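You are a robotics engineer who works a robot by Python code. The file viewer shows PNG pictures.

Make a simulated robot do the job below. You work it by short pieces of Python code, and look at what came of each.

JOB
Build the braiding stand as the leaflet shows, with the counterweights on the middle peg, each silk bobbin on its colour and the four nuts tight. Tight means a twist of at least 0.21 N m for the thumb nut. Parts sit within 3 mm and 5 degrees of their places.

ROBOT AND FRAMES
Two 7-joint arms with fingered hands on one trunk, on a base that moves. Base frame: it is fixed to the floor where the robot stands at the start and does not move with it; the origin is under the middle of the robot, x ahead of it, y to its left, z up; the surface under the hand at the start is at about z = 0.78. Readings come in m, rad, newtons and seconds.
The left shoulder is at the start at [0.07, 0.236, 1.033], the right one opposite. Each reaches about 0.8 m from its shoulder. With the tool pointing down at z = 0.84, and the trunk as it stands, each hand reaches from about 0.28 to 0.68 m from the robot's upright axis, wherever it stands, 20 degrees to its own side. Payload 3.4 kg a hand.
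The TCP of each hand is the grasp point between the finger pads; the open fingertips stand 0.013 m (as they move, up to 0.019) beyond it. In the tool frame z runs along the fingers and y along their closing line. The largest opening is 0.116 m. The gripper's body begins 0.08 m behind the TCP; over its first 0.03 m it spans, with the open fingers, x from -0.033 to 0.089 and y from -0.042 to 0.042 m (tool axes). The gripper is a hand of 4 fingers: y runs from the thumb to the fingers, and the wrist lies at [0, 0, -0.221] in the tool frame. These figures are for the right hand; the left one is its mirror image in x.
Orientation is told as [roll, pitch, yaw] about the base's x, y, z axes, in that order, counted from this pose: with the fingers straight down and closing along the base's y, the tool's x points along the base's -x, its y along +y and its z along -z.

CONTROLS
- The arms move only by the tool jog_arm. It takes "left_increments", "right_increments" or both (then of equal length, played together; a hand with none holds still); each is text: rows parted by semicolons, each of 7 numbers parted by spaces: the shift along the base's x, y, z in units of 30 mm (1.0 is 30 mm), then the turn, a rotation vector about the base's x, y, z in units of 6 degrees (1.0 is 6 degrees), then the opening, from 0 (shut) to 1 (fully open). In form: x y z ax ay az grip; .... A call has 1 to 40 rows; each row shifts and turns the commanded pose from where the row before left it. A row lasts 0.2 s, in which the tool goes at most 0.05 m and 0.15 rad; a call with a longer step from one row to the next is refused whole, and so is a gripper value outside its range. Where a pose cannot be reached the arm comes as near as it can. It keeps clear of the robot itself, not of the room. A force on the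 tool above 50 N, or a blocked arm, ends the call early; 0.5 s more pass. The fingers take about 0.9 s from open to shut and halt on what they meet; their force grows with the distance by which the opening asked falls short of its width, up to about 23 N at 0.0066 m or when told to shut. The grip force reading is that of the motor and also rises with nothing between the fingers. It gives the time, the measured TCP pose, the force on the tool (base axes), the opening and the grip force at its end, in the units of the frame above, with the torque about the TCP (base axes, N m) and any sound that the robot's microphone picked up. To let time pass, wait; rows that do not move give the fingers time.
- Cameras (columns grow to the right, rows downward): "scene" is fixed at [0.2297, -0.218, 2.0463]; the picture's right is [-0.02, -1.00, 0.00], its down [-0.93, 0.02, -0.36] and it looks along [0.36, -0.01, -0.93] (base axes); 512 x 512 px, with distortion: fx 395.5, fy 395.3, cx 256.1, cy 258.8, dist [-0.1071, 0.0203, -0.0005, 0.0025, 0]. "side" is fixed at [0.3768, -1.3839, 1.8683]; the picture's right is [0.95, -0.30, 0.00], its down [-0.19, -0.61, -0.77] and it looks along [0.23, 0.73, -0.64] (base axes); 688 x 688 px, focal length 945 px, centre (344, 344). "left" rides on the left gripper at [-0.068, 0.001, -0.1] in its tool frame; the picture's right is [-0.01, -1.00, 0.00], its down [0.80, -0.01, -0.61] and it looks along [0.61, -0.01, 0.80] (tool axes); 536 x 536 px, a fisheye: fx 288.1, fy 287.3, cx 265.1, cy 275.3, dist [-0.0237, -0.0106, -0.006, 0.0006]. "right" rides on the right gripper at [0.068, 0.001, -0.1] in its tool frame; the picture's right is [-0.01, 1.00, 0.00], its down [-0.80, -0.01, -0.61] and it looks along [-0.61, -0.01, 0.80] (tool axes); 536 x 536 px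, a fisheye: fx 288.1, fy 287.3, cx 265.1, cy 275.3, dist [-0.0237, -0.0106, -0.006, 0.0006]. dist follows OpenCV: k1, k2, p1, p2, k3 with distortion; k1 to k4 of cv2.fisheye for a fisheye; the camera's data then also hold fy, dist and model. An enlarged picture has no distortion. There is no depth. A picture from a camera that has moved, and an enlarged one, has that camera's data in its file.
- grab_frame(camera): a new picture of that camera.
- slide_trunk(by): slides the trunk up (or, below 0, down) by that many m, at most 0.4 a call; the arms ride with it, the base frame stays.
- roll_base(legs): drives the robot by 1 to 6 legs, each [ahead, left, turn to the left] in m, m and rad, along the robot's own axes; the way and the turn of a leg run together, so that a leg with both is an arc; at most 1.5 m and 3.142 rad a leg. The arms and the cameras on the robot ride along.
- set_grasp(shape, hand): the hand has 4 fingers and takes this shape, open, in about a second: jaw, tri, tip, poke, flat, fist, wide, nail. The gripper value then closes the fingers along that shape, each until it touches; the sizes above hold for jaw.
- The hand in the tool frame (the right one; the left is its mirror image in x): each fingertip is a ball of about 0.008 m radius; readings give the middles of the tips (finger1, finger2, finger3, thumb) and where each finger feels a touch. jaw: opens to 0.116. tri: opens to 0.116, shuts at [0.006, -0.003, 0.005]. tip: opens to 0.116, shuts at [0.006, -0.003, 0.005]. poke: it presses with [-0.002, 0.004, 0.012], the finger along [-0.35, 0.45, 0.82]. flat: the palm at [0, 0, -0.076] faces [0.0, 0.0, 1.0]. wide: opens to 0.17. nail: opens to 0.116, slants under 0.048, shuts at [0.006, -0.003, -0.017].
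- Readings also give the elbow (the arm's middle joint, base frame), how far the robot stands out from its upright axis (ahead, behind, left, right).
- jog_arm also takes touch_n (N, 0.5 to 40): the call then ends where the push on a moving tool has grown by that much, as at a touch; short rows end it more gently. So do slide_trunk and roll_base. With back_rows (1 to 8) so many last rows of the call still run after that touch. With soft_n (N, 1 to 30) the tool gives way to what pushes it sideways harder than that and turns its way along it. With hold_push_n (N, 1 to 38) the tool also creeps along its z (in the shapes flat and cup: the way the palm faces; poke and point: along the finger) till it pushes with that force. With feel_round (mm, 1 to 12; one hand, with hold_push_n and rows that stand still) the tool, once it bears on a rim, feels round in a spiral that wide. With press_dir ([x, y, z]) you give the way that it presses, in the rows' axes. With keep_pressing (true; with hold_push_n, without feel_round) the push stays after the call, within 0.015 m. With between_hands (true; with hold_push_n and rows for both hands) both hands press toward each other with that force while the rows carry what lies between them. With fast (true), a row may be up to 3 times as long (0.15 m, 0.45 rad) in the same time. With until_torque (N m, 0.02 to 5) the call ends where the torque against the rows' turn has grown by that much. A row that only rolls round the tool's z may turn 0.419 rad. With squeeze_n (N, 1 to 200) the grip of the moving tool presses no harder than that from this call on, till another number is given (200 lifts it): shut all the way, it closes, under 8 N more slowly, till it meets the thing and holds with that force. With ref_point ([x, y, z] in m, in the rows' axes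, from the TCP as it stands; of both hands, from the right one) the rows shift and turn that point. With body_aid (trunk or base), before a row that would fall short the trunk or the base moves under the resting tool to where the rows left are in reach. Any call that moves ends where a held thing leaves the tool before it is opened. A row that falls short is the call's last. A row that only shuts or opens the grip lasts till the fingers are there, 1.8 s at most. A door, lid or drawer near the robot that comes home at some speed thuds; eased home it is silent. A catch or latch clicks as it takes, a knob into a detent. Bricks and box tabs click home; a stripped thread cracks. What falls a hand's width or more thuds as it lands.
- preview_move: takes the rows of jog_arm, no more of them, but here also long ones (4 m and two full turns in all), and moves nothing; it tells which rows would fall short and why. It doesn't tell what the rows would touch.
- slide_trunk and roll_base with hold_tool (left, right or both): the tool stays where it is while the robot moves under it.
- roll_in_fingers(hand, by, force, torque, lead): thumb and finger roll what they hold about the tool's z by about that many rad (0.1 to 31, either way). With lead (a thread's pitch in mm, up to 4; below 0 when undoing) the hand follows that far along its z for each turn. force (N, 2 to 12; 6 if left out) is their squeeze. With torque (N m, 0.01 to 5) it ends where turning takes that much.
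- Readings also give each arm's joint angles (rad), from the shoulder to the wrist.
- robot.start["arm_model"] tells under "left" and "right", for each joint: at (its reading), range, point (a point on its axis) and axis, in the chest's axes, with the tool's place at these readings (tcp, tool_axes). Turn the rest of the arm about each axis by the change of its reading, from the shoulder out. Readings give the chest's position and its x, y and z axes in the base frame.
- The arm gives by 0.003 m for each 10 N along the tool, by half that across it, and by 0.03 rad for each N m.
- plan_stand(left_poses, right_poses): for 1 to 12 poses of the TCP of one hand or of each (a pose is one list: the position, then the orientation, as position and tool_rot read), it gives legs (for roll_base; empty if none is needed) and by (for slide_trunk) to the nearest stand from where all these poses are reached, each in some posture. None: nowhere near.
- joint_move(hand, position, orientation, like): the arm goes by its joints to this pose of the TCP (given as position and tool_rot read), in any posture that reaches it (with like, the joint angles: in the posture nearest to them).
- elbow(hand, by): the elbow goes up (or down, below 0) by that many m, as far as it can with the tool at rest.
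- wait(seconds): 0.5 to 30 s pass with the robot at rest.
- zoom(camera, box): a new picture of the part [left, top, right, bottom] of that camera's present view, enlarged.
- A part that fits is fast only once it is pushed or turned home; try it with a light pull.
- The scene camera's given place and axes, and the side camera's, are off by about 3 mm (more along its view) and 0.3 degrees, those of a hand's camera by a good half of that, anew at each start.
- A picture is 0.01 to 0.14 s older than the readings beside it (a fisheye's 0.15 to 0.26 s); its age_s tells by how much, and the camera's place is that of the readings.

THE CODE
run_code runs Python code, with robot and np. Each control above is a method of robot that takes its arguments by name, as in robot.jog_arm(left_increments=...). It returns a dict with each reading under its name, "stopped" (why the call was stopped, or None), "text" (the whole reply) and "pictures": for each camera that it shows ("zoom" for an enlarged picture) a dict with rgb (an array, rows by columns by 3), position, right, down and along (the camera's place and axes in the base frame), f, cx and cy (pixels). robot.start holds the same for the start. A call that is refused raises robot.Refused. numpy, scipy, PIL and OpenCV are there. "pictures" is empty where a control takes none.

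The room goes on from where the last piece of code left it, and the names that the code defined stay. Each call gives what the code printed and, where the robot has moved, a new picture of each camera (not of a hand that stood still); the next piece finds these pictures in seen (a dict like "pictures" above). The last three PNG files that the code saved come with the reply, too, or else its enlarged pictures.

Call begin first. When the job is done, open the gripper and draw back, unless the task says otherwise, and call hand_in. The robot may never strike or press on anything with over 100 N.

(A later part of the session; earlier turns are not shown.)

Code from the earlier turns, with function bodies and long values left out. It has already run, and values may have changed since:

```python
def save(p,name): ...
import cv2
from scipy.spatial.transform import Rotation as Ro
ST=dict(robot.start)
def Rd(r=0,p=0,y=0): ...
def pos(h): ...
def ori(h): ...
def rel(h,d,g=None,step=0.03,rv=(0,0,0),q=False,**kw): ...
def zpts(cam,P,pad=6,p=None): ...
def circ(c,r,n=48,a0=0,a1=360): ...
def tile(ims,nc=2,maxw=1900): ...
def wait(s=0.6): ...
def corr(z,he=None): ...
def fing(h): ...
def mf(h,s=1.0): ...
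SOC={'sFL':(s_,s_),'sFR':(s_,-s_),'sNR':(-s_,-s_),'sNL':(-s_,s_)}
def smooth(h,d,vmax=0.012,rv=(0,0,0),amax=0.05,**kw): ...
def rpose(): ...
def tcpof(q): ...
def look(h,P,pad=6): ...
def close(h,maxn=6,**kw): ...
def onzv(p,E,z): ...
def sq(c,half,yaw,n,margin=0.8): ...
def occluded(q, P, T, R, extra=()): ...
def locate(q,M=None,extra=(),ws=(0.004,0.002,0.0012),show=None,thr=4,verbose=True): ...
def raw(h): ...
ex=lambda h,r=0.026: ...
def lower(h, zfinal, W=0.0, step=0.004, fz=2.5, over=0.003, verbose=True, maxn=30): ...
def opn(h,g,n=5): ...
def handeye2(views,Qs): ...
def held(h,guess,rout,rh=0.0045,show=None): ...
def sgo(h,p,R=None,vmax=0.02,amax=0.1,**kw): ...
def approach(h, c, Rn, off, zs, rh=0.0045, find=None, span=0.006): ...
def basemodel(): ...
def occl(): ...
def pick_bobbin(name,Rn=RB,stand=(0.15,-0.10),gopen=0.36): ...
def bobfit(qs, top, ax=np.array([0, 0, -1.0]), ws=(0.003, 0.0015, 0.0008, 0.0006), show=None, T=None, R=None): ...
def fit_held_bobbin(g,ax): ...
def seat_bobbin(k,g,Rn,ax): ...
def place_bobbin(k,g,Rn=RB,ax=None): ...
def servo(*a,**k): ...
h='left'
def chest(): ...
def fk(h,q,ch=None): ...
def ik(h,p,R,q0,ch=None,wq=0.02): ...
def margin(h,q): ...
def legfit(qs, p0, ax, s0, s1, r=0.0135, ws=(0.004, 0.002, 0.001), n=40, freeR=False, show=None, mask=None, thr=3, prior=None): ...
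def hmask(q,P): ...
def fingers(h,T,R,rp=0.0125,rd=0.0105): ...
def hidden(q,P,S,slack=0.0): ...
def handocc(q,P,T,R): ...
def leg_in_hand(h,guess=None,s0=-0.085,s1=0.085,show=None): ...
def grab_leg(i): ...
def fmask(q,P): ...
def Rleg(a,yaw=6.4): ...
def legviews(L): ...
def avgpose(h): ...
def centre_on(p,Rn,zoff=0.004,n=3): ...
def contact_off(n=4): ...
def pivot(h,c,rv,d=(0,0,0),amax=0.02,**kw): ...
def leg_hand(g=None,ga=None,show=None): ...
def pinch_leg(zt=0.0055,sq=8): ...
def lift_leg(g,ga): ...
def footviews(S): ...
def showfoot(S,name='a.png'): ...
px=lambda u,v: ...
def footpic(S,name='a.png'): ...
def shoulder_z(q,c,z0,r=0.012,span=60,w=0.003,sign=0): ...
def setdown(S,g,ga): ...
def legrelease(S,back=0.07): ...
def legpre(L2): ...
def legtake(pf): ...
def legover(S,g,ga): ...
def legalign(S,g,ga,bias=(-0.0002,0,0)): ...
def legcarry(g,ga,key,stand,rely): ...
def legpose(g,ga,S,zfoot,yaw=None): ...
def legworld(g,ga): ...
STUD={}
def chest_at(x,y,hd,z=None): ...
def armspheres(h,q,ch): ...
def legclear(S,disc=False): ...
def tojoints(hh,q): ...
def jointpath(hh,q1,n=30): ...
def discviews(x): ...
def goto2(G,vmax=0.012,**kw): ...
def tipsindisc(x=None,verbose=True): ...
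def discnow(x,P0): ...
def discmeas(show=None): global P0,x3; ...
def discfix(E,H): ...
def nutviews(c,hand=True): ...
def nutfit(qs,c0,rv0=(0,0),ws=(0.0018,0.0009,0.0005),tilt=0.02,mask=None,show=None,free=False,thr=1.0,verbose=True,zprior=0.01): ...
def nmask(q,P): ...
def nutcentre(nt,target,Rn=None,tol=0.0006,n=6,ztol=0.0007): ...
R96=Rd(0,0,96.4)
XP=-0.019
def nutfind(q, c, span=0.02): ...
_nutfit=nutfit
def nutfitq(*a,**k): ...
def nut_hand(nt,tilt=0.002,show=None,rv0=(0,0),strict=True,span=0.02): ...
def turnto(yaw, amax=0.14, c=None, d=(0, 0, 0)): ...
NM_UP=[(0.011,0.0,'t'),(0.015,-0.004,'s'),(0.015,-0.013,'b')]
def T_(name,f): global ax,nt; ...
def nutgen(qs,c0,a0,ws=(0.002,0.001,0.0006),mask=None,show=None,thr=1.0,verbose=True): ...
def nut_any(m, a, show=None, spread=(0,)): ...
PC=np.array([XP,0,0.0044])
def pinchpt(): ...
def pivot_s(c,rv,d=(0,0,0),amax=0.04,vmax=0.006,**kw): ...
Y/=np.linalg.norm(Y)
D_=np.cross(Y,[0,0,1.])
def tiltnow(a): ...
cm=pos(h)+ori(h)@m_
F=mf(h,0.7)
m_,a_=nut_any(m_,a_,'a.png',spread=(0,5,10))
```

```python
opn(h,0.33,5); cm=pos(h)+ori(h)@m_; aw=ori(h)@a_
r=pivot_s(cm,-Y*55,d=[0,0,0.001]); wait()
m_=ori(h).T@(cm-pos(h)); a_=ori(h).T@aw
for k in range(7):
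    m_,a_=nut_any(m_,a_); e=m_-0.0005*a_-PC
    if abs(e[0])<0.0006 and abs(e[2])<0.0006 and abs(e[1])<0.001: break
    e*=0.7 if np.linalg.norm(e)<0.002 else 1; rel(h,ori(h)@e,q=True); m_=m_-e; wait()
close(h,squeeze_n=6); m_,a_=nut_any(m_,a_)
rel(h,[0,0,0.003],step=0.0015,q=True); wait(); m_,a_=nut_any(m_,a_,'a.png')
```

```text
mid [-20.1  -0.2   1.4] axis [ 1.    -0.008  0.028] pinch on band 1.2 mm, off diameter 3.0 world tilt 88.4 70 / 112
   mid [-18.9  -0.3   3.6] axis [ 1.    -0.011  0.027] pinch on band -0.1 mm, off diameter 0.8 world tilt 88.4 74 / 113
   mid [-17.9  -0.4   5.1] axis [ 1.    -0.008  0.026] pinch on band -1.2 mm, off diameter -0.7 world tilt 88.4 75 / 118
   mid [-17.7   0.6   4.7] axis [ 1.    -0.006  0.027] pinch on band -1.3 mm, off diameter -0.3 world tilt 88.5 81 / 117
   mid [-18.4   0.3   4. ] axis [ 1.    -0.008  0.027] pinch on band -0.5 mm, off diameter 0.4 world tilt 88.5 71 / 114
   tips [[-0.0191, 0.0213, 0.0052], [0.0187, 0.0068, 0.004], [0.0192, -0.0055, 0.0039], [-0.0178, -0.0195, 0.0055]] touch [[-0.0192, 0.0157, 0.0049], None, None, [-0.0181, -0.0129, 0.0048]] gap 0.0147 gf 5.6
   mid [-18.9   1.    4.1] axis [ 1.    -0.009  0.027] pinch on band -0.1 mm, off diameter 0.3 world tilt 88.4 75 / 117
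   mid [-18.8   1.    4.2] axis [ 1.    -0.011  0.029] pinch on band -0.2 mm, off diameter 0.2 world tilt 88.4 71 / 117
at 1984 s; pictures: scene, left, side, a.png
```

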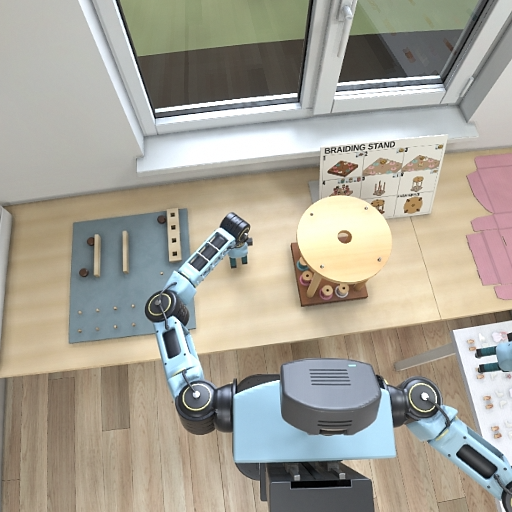

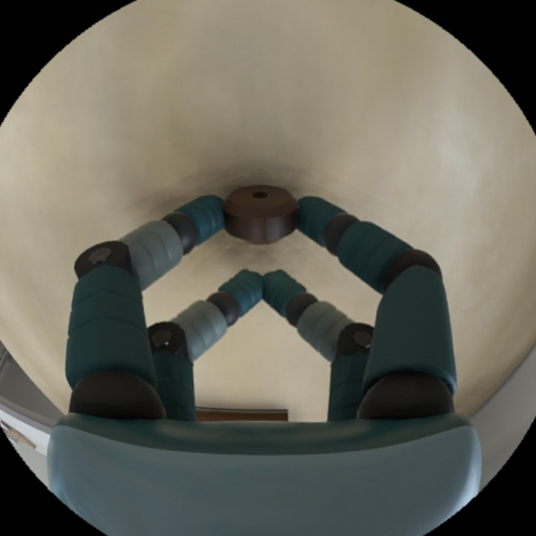

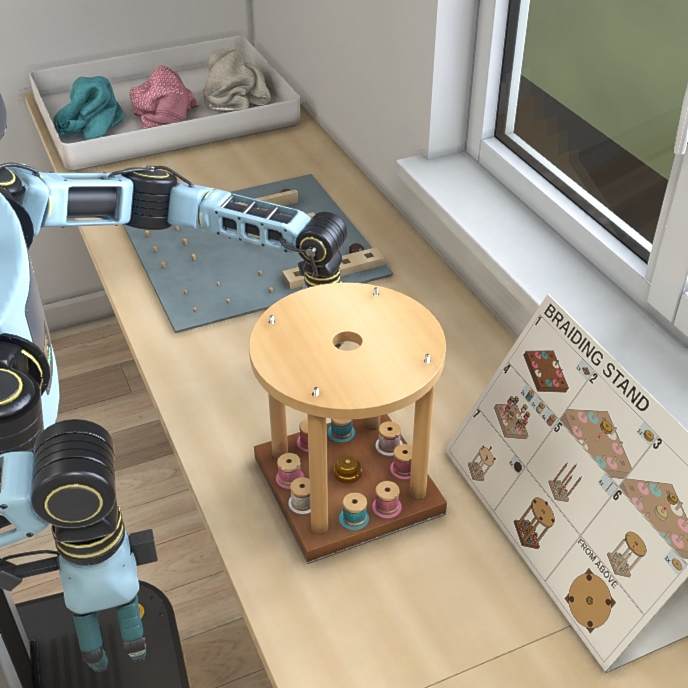

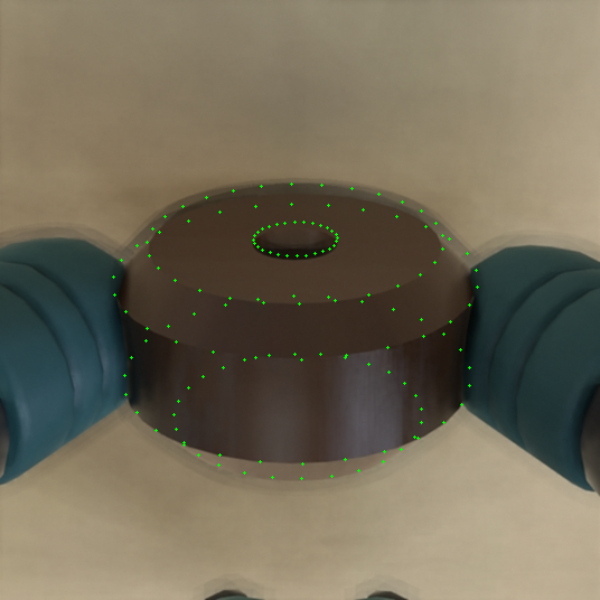

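```python
r=pivot_s(pinchpt(),Y*50); wait(); m_,a_=nut_any(m_,a_); print(tiltnow(a_),pinchpt())
for i in range(12):
    F=mf(h,0.5); print(pinchpt().round(4),F)
    if F[2]>0.9 or pinchpt()[2]<0.7925: break
    rel(h,[0,0,-0.001],q=True)
opn(h,0.33,8); wait(1.0); fing(h)
cm=pinchpt()+D_*0.005; cm[2]=0.788
r=pivot_s(pinchpt(),-Y*50,d=[0,0,0.018]+D_*0.005); wait()
NM=NM_UP; nt,ax=nut_hand(ori(h).T@(cm+[0,0,0.008]-pos(h)),show='a.png'); print(pos(h)+ori(h)@nt)
```

```text
mid [-17.9   1.    5.2] axis [ 1.    -0.009 -0.005] pinch on band -1.1 mm, off diameter -0.8 world tilt 140.1 106 / 113
140.04057992315958 [ 0.7232 -0.1462  0.7994]
[ 0.7232 -0.1462  0.7994] [ 0.04 -0.5  -0.29]
[ 0.7216 -0.1485  0.7995] [ 0.39 -0.05 -0.36]
[ 0.7213 -0.1474  0.7973] [ 0.16  0.1  -0.3 ]
[ 0.7222 -0.1468  0.7966] [ 0.39  0.04 -0.34]
[ 0.7225 -0.1481  0.7956] [ 0.05 -0.13  0.15]
[ 0.7228 -0.1474  0.7944] [ 0.03  0.03 -0.1 ]
[ 0.7231 -0.1472  0.7937] [-0.53  0.36  1.92]
   tips [[-0.0194, 0.0263, 0.0052], [0.0196, 0.0273, 0.0052], [0.0187, -0.0271, 0.0054], [-0.0173, -0.0281, 0.0047]] touch None gap 0.0373 gf 0.0
   nut in hand [-18.1    0.95  19.85] lean [-0.3  0.2] blob 0.85 125 / 134 mad 0.23
[ 0.7227 -0.1441  0.7958]
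at 2008 s; pictures: scene, left, side, a.png
```

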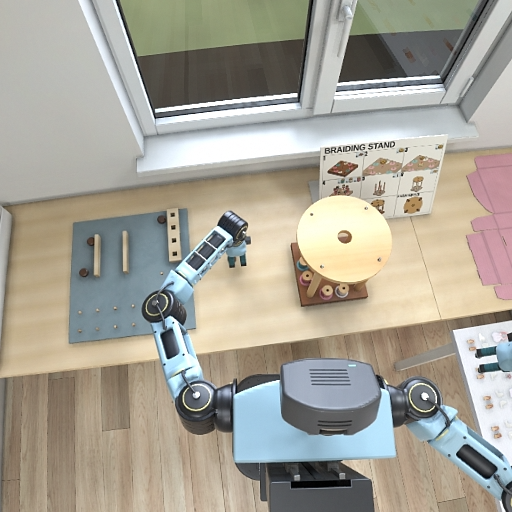

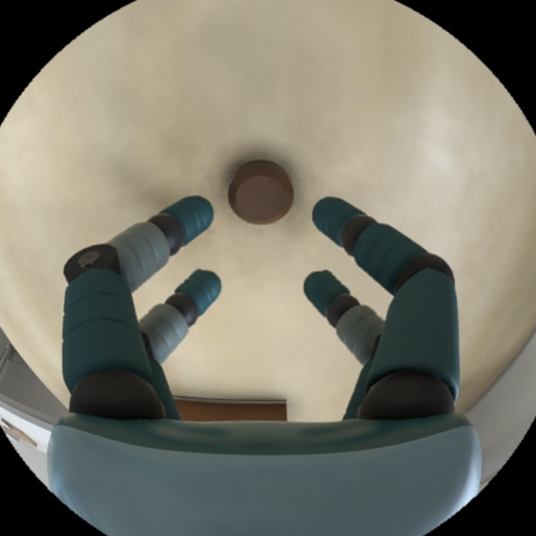

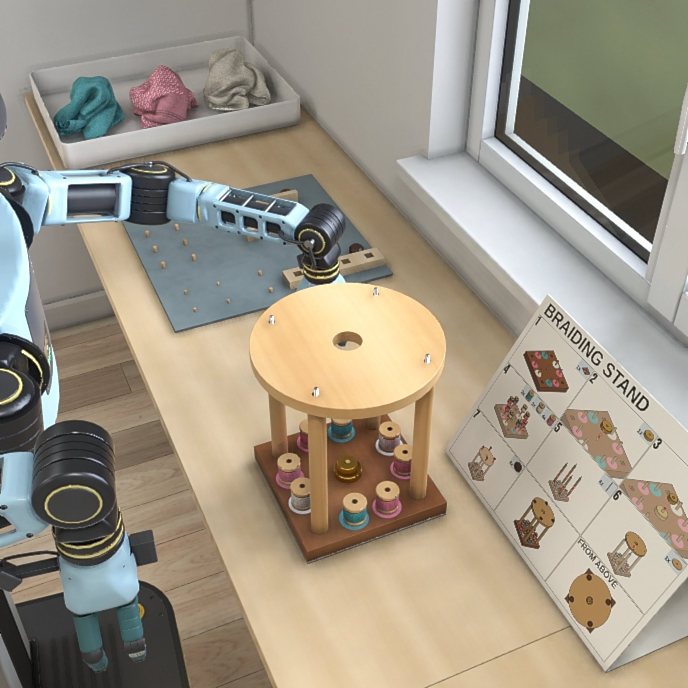

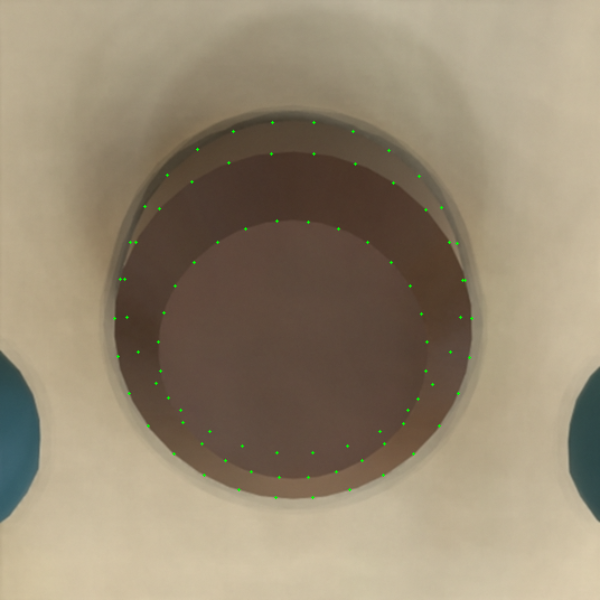

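```python
def nutpinch(nt,Rn,zt=-0.0032,sq=6):
    nt=nutcentre(nt,np.array([XP,0,0.010]),Rn,ztol=0.003,tol=0.001,n=3)
    nt=nutcentre(nt,np.array([XP,0,-0.001]),Rn,tol=0.0008,ztol=0.001,n=4)
    for k in range(12):
        F=mf(h,0.6); nt,ax=nut_hand(nt); e=nt-[XP,0,zt]; down=F[2]>1.0 or e[2]<0.0003; print('      F',F)
        if down and abs(e[0])<0.0005 and abs(e[1])<0.001: break
        e[2]=(0.0006 if not down else (-0.0004 if F[2]>3 else 0)); e[:2]*=0.7
        rel(h,ori(h)@e,q=True); nt=nt-e
    close(h,squeeze_n=sq); print(mf(h,0.6)); nt,ax=nut_hand(nt,tilt=0.1); return nt,ax
def nutlift(nt,dz=0.006):
    rel(h,[0,0,dz],step=0.0015,q=True); wait(); return nut_hand(nt,tilt=0.1)
nt,ax=nutpinch(nt,R96); nt,ax=nutlift(nt)
smooth(h,[-0.02,0,0],0.005); smooth(h,[0.02,0,0],0.005); wait(); nt,ax=nut_hand(nt,tilt=0.1,show='a.png'); fing(h)
```

```text
nut in hand [-18.12   0.89  19.83] lean [-0.3  0.2] blob 0.84 124 / 134 mad 0.24
   nut in hand [-18.8    0.5    9.24] lean [-0.3  0.3] blob 0.84 122 / 133 mad 0.27
   nut in hand [-18.72   0.55   9.29] lean [-0.3  0.3] blob 0.85 122 / 133 mad 0.25
   nut in hand [-19.75  -0.82  -1.36] lean [-0.3  0.3] blob 0.84 121 / 129 mad 0.24
   nut in hand [-19.09  -0.96  -1.54] lean [-0.3  0.2] blob 0.86 119 / 129 mad 0.25
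   nut in hand [-18.83   0.    -0.86] lean [-0.3  0.2] blob 0.83 119 / 133 mad 0.3
   nut in hand [-18.77  -0.02  -0.9 ] lean [-0.3  0.2] blob 0.83 122 / 135 mad 0.25
      F [-0.1   0.45 -0.07]
   nut in hand [-18.79  -0.01  -0.88] lean [-0.3  0.2] blob 0.84 122 / 132 mad 0.26
      F [ 0.05 -0.15  0.34]
   nut in hand [-19.13  -0.37  -2.08] lean [-0.3  0.2] blob 0.82 120 / 130 mad 0.25
      F [0.04 0.08 0.32]
   nut in hand [-18.24  -0.4   -2.58] lean [-0.2  0.2] blob 0.84 119 / 130 mad 0.22
      F [-0.02 -0.02  1.5 ]
   nut in hand [-18.25  -0.42  -2.58] lean [-0.2  0.2] blob 0.84 118 / 129 mad 0.25
      F [ 0.03 -0.08  1.37]
   nut in hand [-18.71  -0.15  -2.68] lean [-0.1  0. ] blob 0.83 118 / 130 mad 0.26
      F [0.26 0.1  0.1 ]
   nut in hand [-19.39   0.6   -2.66] lean [-0.1 -0.1] blob 0.83 118 / 131 mad 0.27
      F [-0.44  0.06  1.13]
   tips [[-0.0192, 0.0202, 0.0044], [0.0188, 0.0064, 0.0033], [0.0196, -0.0058, 0.0036], [-0.0184, -0.0199, 0.0039]] touch [[-0.0191, 0.0148, 0.0038], None, None, [-0.0183, -0.0136, 0.0038]] gap 0.019 gf 6.1
[-0.22 -0.21 -0.16]
   nut in hand [-19.48   0.05  -3.04] lean [ 0.1 -0.4] blob 0.82 110 / 127 mad 0.27
   nut in hand [-19.46   0.07  -2.98] lean [ 0.2 -0.4] blob 0.83 117 / 127 mad 0.23
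L t 2028.3 p [ 0.7033 -0.1646  0.8007] rot [ 0.   0.1 96.1] F [-0.2, -0.1, -0.2] M [-0.01, 0.04, -0.02] gap 0.019 gf 6.3  
L t 2030.0 p [ 0.7234 -0.1641  0.7993] rot [ 0.1  0.1 96.1] F [0.2, 0.0, 0.1] M [-0.03, -0.02, 0.04] gap 0.019 gf 5.4  
   nut in hand [-19.48   0.04  -3.05] lean [ 0.2 -0.3] blob 0.82 113 / 128 mad 0.27
   tips [[-0.0192, 0.0202, 0.0044], [0.0188, 0.0064, 0.0033], [0.0196, -0.0058, 0.0036], [-0.0184, -0.0199, 0.0039]] touch [[-0.0191, 0.0151, 0.0042], None, None, [-0.0179, -0.014, 0.0038]] gap 0.019 gf 6.1
at 2031 s; pictures: scene, left, side, a.png
```

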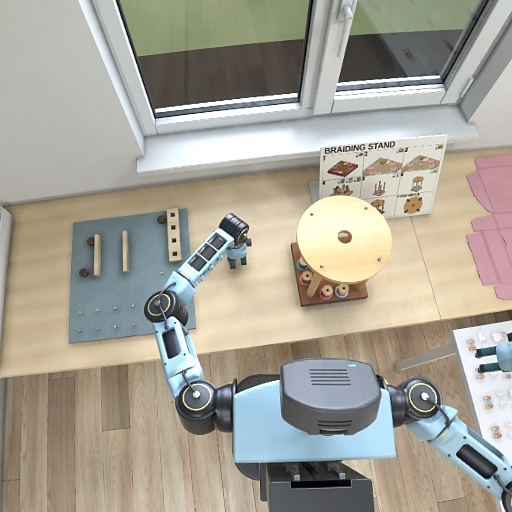

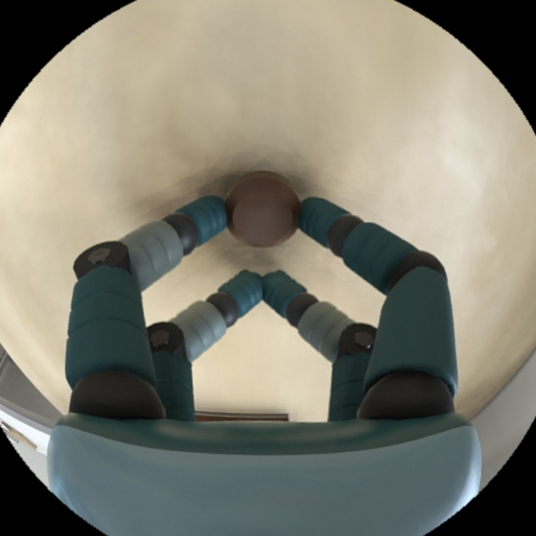

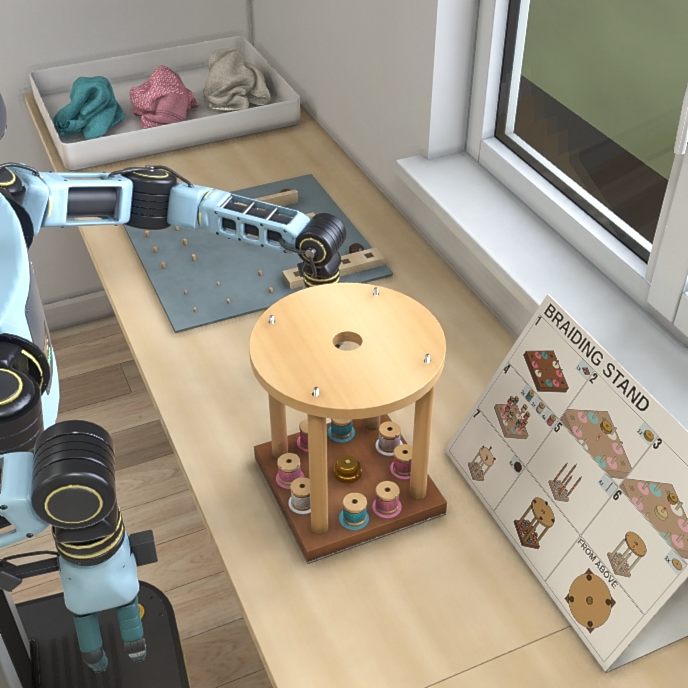

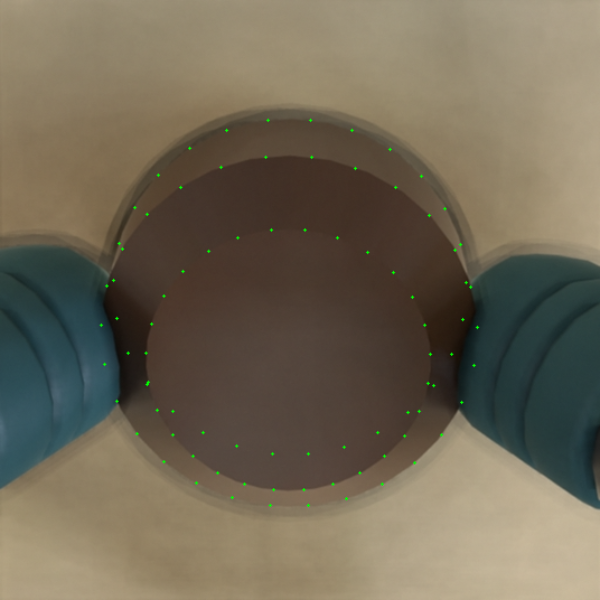

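```python
def j7(): return ST['left_joint angles'][6]
def nutpos(nt): return pos(h)+ori(h)@nt
def chk(nt0,tol=0.0012):
    wait(); nt,ax=nut_hand(nt0,tilt=0.1)
    assert np.linalg.norm(nt-nt0)<tol+0.001 and abs(nt[0]-XP)<0.002 and nt[2]<-0.0018,'nut shifts'
    return nt,ax
def studmeas(k,show=None):
    P=np.vstack([circ(STUD[k],0.008)[0],circ(STUD[k]-[0,0,0.014],0.008)[0]]); V=[corr(zpts(c,P,pad=1)) for c in('side','scene')]
    p,a,r=legfit(V,np.r_[STUD[k][:2],1.072],np.array([0,0,1.]),-0.003,0.003,r=0.003,ws=(0.0018,0.0008,0.0004),n=14,prior=0.002,show=show); return np.r_[p[:2],1.077]
SN={k:studmeas(k,'a.png' if k=='sNR' else None) for k in SOC}; print({k:((SN[k]-STUD[k])*1e3).round(1) for k in SN})
pivot_s(nutpos(nt),[0,0,75],amax=0.07); print(j7()); nt,ax=chk(nt)
smooth(h,[0,-0.07,0],0.005); nt,ax=chk(nt)
smooth(h,[0,0,0.035],0.004); nt,ax=chk(nt); print(ST['left_joint angles'],ST["left joints allow a turn about the tool's z of"],nutpos(nt)-np.r_[rpose()[:2],0],ST['trunk travel left (down, up)'])
```

```text
leg [ 0.7405 -0.383 ] lean deg [-0.  0.] r 3.00 [21, 22] mad 0.24
   leg [ 0.7571 -0.5386] lean deg [ 0.01 -0.  ] r 3.00 [27, 23] mad 0.34
   leg [ 0.6031 -0.5554] lean deg [0. 0.] r 3.00 [27, 27] mad 0.46
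   leg [ 0.5857 -0.3994] lean deg [0.01 0.  ] r 3.00 [23, 22] mad 0.39
{'sFL': array([ 0.1,  0.3, -1. ]), 'sFR': array([-0.3, -0.4, -1. ]), 'sNR': array([ 0.5,  0.1, -1. ]), 'sNL': array([ 0. , -0.1, -1. ])}
2.007
   nut in hand [-22.44  -0.16  -0.8 ] lean [ 1.  -1.6] blob 0.82 46 / 90 mad 1.47
Traceback (most recent call last):
  File "code145", line 12, in <module>
    pivot_s(nutpos(nt),[0,0,75],amax=0.07); print(j7()); nt,ax=chk(nt)
                                                               ~~~^^^^
  File "code145", line 5, in chk
    wait(); nt,ax=nut_hand(nt0,tilt=0.1)
                  ~~~~~~~~^^^^^^^^^^^^^^
  File "code130", line 30, in nut_hand
    if strict and not(ni>0.75*n and ni>45 and mad<0.7): save(q['rgb'],'fail.png'); raise RuntimeError('nut fit is poor')
                                                                                   ^^^^^^^^^^^^^^^^^^^^^^^^^^^^^^^^^^^^^
RuntimeError: nut fit is poor
at 2036 s; pictures: scene, left, side, a.png, fail.png
```

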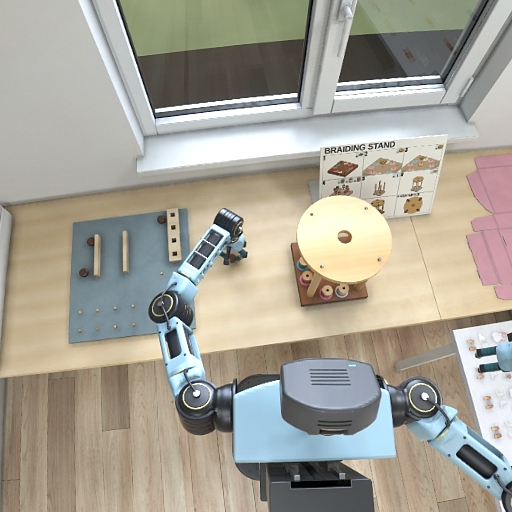

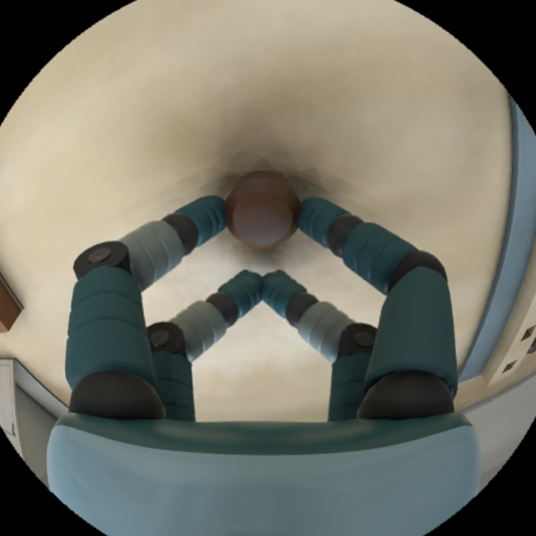

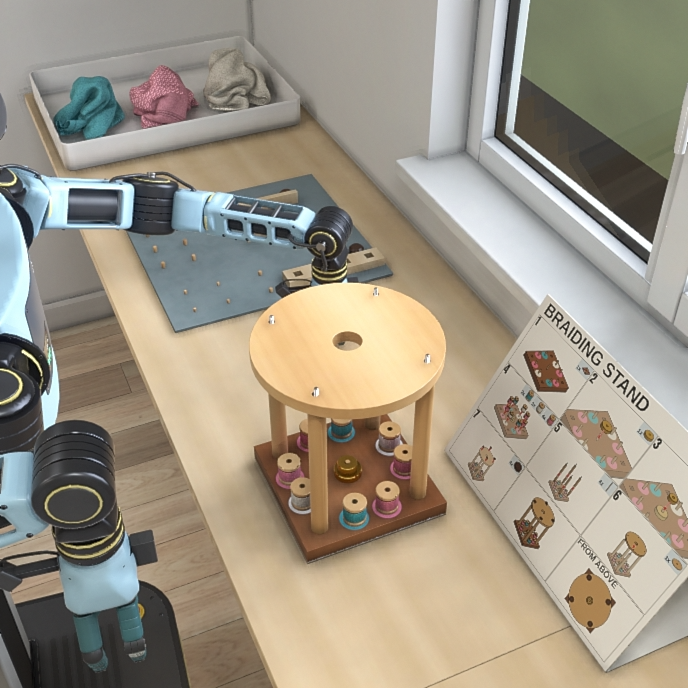

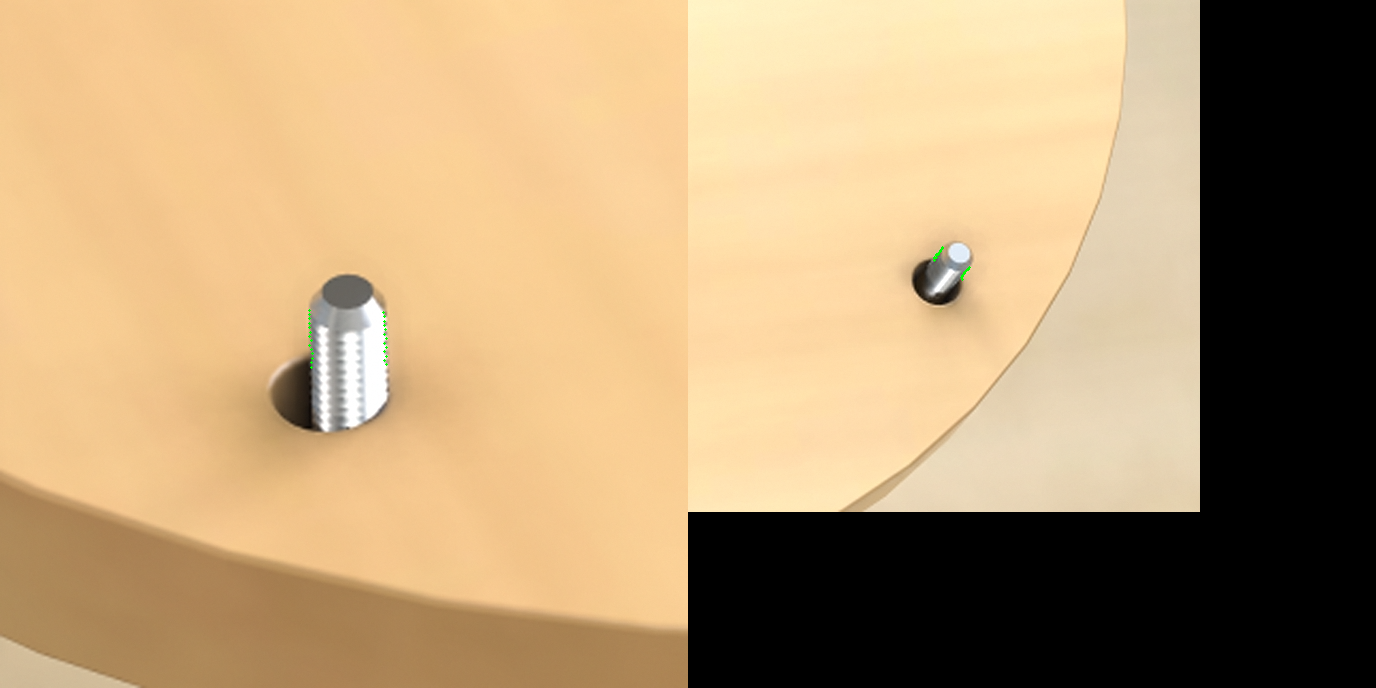

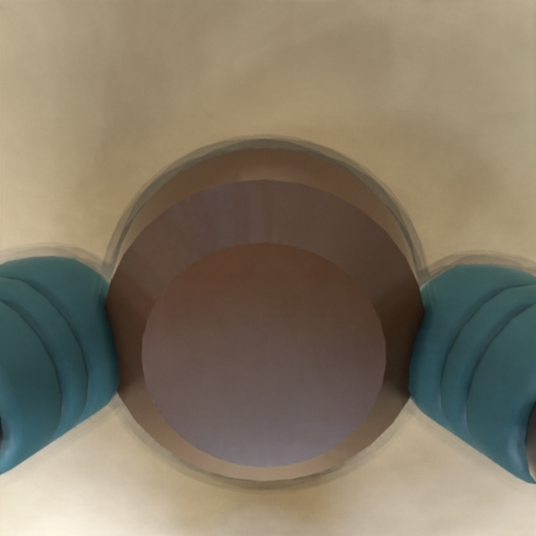

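```python
def nut_hand(nt,tilt=0.002,show=None,rv0=(0,0),strict=True,span=0.02,quiet=False):
    c=pos(h)+ori(h)@nt
    def attempt(q,c0,best):
        x=_nutfit([q],c0,rv0=rv0,ws=(0.0018,0.001),tilt=0.002,mask=nmask,verbose=False,zprior=0.003)
        x,n,ni,mad=nutfitq([q],x[:3],rv0=rv0,ws=(0.001,0.0006),tilt=tilt,mask=nmask)
        return (x,n,ni,mad,q) if best is None or ni>best[2] else best
    good=lambda b: b[2]>0.82*b[1] and b[2]>80 and b[3]<0.45
    q=look(h,np.vstack([circ(c,0.021)[0],circ(c-[0,0,0.015],0.021)[0]])); T,R=tcpof(q); best=attempt(q,T+R@nt,None)
    if not good(best):
        c0,sc,m=nutfind(raw(h),c,span); q2=look(h,np.vstack([circ(c0,0.022)[0],circ(c0-[0,0,0.015],0.022)[0]])); c1,sc,m=nutfind(q2,c0,0.006)
        ds=[(0,0),(1.5,0),(-1.5,0),(0,1.5),(0,-1.5),(3,0),(-3,0),(0,3),(0,-3),(2,2),(2,-2),(-2,2),(-2,-2)]
        for d in ds:
            for qq,cc in((q2,c1),(q,T+R@nt)):
                best=attempt(qq,cc+np.r_[d,0]*1e-3,best)
                if good(best): break
            if good(best): break
    x,n,ni,mad,q=best; T,R=tcpof(q)
    if show: _nutfit([q],x[:3],rv0=x[3:5],ws=(0.0005,),tilt=tilt,mask=nmask,verbose=False,show=show)
    a=Ro.from_rotvec([x[3],x[4],0]).apply([0,0,-1.]); nt=R.T@(x[:3]-T); ax=R.T@a
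    global NUTW; NUTW=x
    if not quiet: print('   nut in hand',(nt*1e3).round(2),'lean',np.degrees(ax[:2]).round(1),ni,'/',n,'mad',mad)
    if strict and not(ni>0.7*n and ni>55 and mad<0.7): save(q['rgb'],'fail.png'); raise RuntimeError('nut fit is poor')
    return nt,ax
nt,ax=chk(nt)
smooth(h,[0,-0.07,0],0.005); nt,ax=chk(nt)
pivot_s(nutpos(nt),[0,0,np.degrees(2.6-j7())],amax=0.07); nt,ax=chk(nt)
smooth(h,[0,0,0.035],0.004); nt,ax=chk(nt); print(ST['left_joint angles'],ST["left joints allow a turn about the tool's z of"],nutpos(nt)-np.r_[rpose()[:2],0],ST['trunk travel left (down, up)'])
save(raw(h)['rgb'],'a.png')
```

```text
nut in hand [-19.49   0.08  -3.01] lean [ 0.1 -0.3] 118 / 126 mad 0.27
L t 2040.4 p [ 0.742  -0.2184  0.7997] rot [ -0.1  -0.1 171.1] F [0.5, -0.3, -0.1] M [0.02, 0.01, 0.02] gap 0.019 gf 6.3  
   nut in hand [-19.49   0.07  -2.99] lean [ 0.2 -0.4] 114 / 125 mad 0.25
   nut in hand [-19.52   0.04  -3.08] lean [ 0.2 -0.3] 113 / 128 mad 0.2
L t 2046.5 p [ 0.7398 -0.2101  0.8228] rot [  -0.4   -0.1 -160. ] F [0.3, 0.2, 0.0] M [-0.04, 0.02, 0.02] gap 0.0052 gf 0.1 STOP: stopped in row 10 (left hand): the held thing left the tool; the commanded pose is now the measured one
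   nut in hand [-25.86  -1.01 -15.27] lean [-2.6  4.5] 37 / 71 mad 1.26
Traceback (most recent call last):
  File "code146", line 28, in <module>
    smooth(h,[0,0,0.035],0.004); nt,ax=chk(nt); print(ST['left_joint angles'],ST["left joints allow a turn about the tool's z of"],nutpos(nt)-np.r_[rpose()[:2],0],ST['trunk travel left (down, up)'])
                                       ~~~^^^^
  File "code145", line 5, in chk
    wait(); nt,ax=nut_hand(nt0,tilt=0.1)
                  ~~~~~~~~^^^^^^^^^^^^^^
  File "code146", line 23, in nut_hand
    if strict and not(ni>0.7*n and ni>55 and mad<0.7): save(q['rgb'],'fail.png'); raise RuntimeError('nut fit is poor')
                                                                                  ^^^^^^^^^^^^^^^^^^^^^^^^^^^^^^^^^^^^^
RuntimeError: nut fit is poor
at 2047 s; pictures: scene, left, side, fail.png
```

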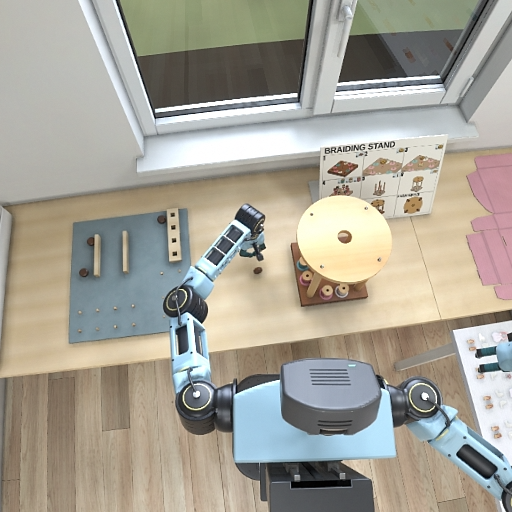

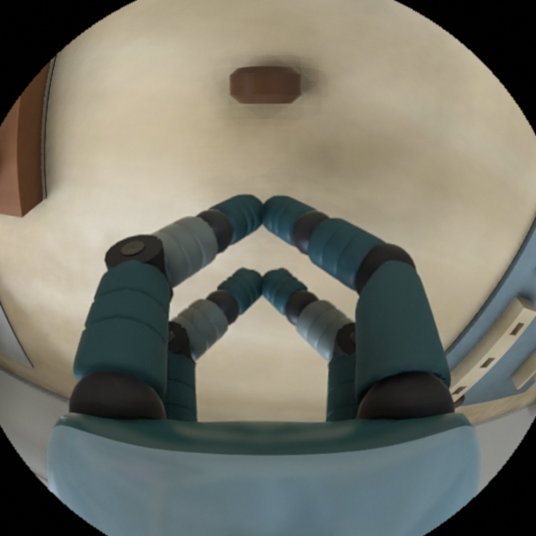

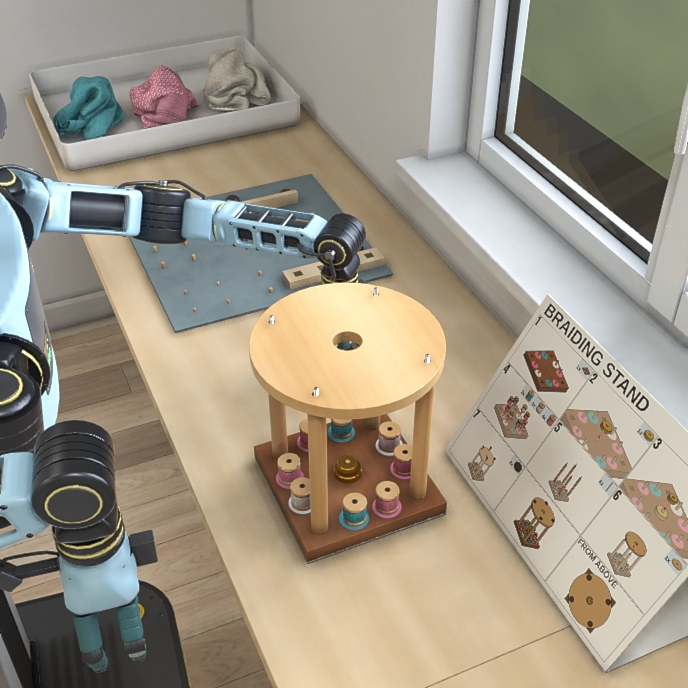

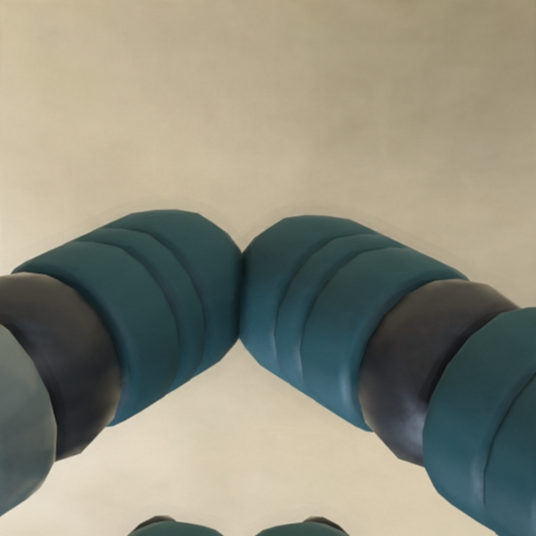

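```python
opn(h,0.36,8); wait()
q=raw(h); c=onzv(q,np.array([[265,85.]]),np.array([0.795]))[0]; print(c)
P=c+0.024*np.vstack([np.eye(3),-np.eye(3)])
V=[look(h,P),corr(zpts('scene',P,pad=2)),corr(zpts('side',P,pad=2))]
X=ori(h)[:,0].copy(); X[2]=0
for s in(1,-1):
    cc,az,ni,n=nutgen(V[:2],c,X*s,ws=(0.003,0.002,0.001,0.0006)); print(s,cc,az,ni,n)
save(tile([cv2.resize(q['rgb'],(630,630)) for q in V],3),'a.png')
```

```text
[ 0.6747 -0.2333  0.795 ]
1 [ 0.6744 -0.2322  0.7965] [0.9356 0.353  0.0001] 181 218
-1 [ 0.6745 -0.233   0.7967] [-0.9333 -0.3587  0.0184] 63 112
at 2051 s; pictures: scene, left, side, a.png
```

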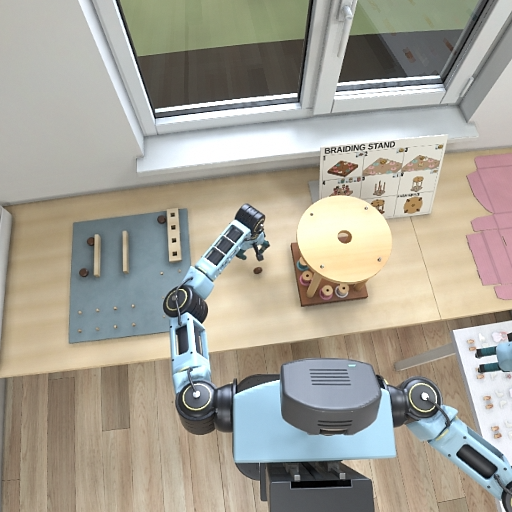

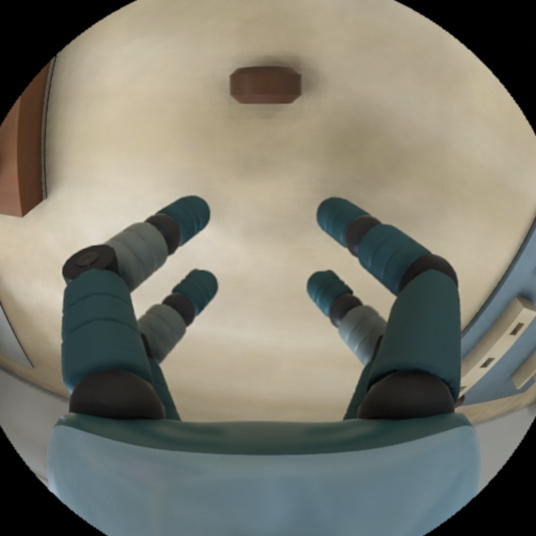

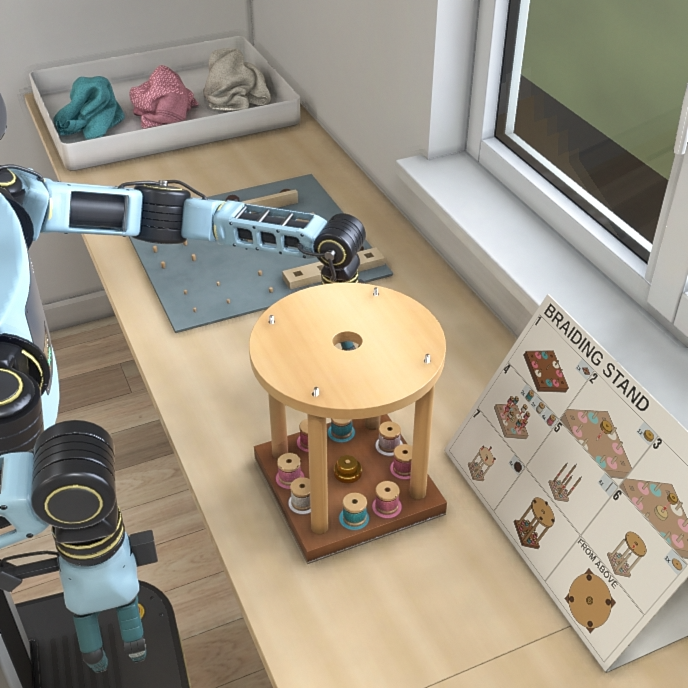

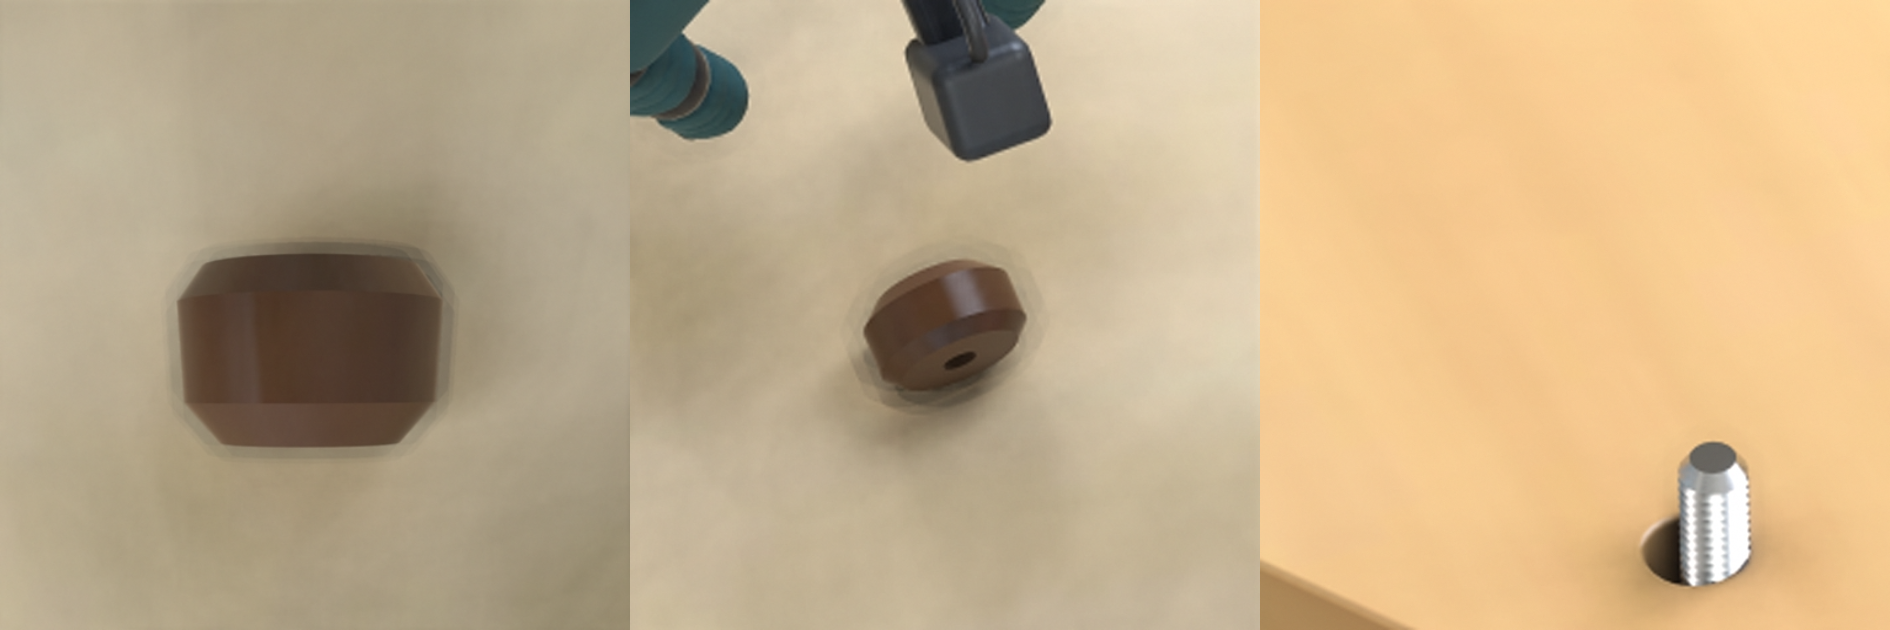

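```python
cc,az,ni,n=nutgen(V[:2],c,X,ws=(0.003,0.002,0.001,0.0006)); cc[2]=0.795
def rightnut(cc,az,move=(0,0,0),turn=0):
    global m_,a_,Y,D_
    Rn=Rd(0,0,np.degrees(np.arctan2(-az[1],-az[0])))
    sgo(h,cc-Rn@PC+[0,0,0.028],Rn,vmax=0.012); wait()
    m_=ori(h).T@(cc-pos(h)); a_=ori(h).T@az
    for k in range(9):
        m_,a_=nut_any(m_,a_); e=m_-0.0005*a_-PC
        if abs(e[0])<0.0006 and abs(e[2])<0.0006 and abs(e[1])<0.001: break
        e*=0.7 if np.linalg.norm(e)<0.002 else 1; r=rel(h,ori(h)@e,q=True,step=0.005,touch_n=3); m_=m_-e; wait()
    close(h,squeeze_n=5); m_,a_=nut_any(m_,a_)
    rel(h,[0,0,0.003],step=0.0015,q=True)
    r=pivot_s(pinchpt(),[0,0,turn],d=move,amax=0.07); assert not r['stopped']; wait(); m_,a_=nut_any(m_,a_)
    Y=ori(h)[:,1].copy(); Y[2]=0; Y/=np.linalg.norm(Y); D_=np.cross(Y,[0,0,1.])
    r=pivot_s(pinchpt(),Y*50); wait(); m_,a_=nut_any(m_,a_); print(tiltnow(a_),pinchpt())
    for i in range(12):
        F=mf(h,0.5)
        if F[2]>0.9 or pinchpt()[2]<0.7925: break
        rel(h,[0,0,-0.001],q=True)
    opn(h,0.33,8); wait(1.0); cm=pinchpt()+D_*0.003; cm[2]=0.796
    r=pivot_s(pinchpt(),-Y*50,d=[0,0,0.018]+D_*0.003); wait()
    return nut_hand(ori(h).T@(cm-pos(h)),show='a.png')
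NM=NM_UP
nt,ax=rightnut(cc,az,move=(0.04,0.075,0),turn=-104); print(nutpos(nt))
```

```text
L t 2052.7 p [ 0.6939 -0.2239  0.827 ] rot [   0.1   -0.1 -159.5] F [-0.2, 0.2, -0.9] M [-0.01, 0.03, -0.01] gap 0.0409 gf 0.0  
   mid [-23.   -4.   26.7] axis [ 0.979 -0.176 -0.105] pinch on band 5.5 mm, off diameter -21.4 world tilt 96.0 28 / 47
   mid [-14.8   2.3  10.3] axis [ 1.    -0.004 -0.004] pinch on band -4.1 mm, off diameter -5.9 world tilt 90.3 114 / 119
   mid [-18.3   0.4   3.9] axis [ 1.    -0.005 -0.004] pinch on band -0.7 mm, off diameter 0.5 world tilt 90.2 108 / 116
   tips [[-0.0193, 0.0227, 0.0052], [0.0184, 0.006, 0.0037], [0.0196, -0.0059, 0.0041], [-0.0182, -0.0181, 0.0051]] touch [[-0.019, 0.0174, 0.0048], None, None, [-0.0177, -0.0122, 0.005]] gap 0.0139 gf 5.6
   mid [-19.5   2.5   3.1] axis [1.    0.004 0.022] pinch on band 0.5 mm, off diameter 1.3 world tilt 88.7 76 / 118
   mid [-19.6   2.    3.3] axis [1.    0.001 0.026] pinch on band 0.6 mm, off diameter 1.1 world tilt 88.4 75 / 118
   mid [-18.6   2.    4.3] axis [ 1.     0.001 -0.009] pinch on band -0.4 mm, off diameter 0.1 world tilt 140.6 111 / 120
140.5353583582862 [ 0.7137 -0.154   0.7969]
   nut in hand [-22.89   1.52  18.91] lean [-0.3 -0.2] 117 / 128 mad 0.24
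[ 0.7122 -0.1493  0.7966]
at 2089 s; pictures: scene, left, side, a.png
```

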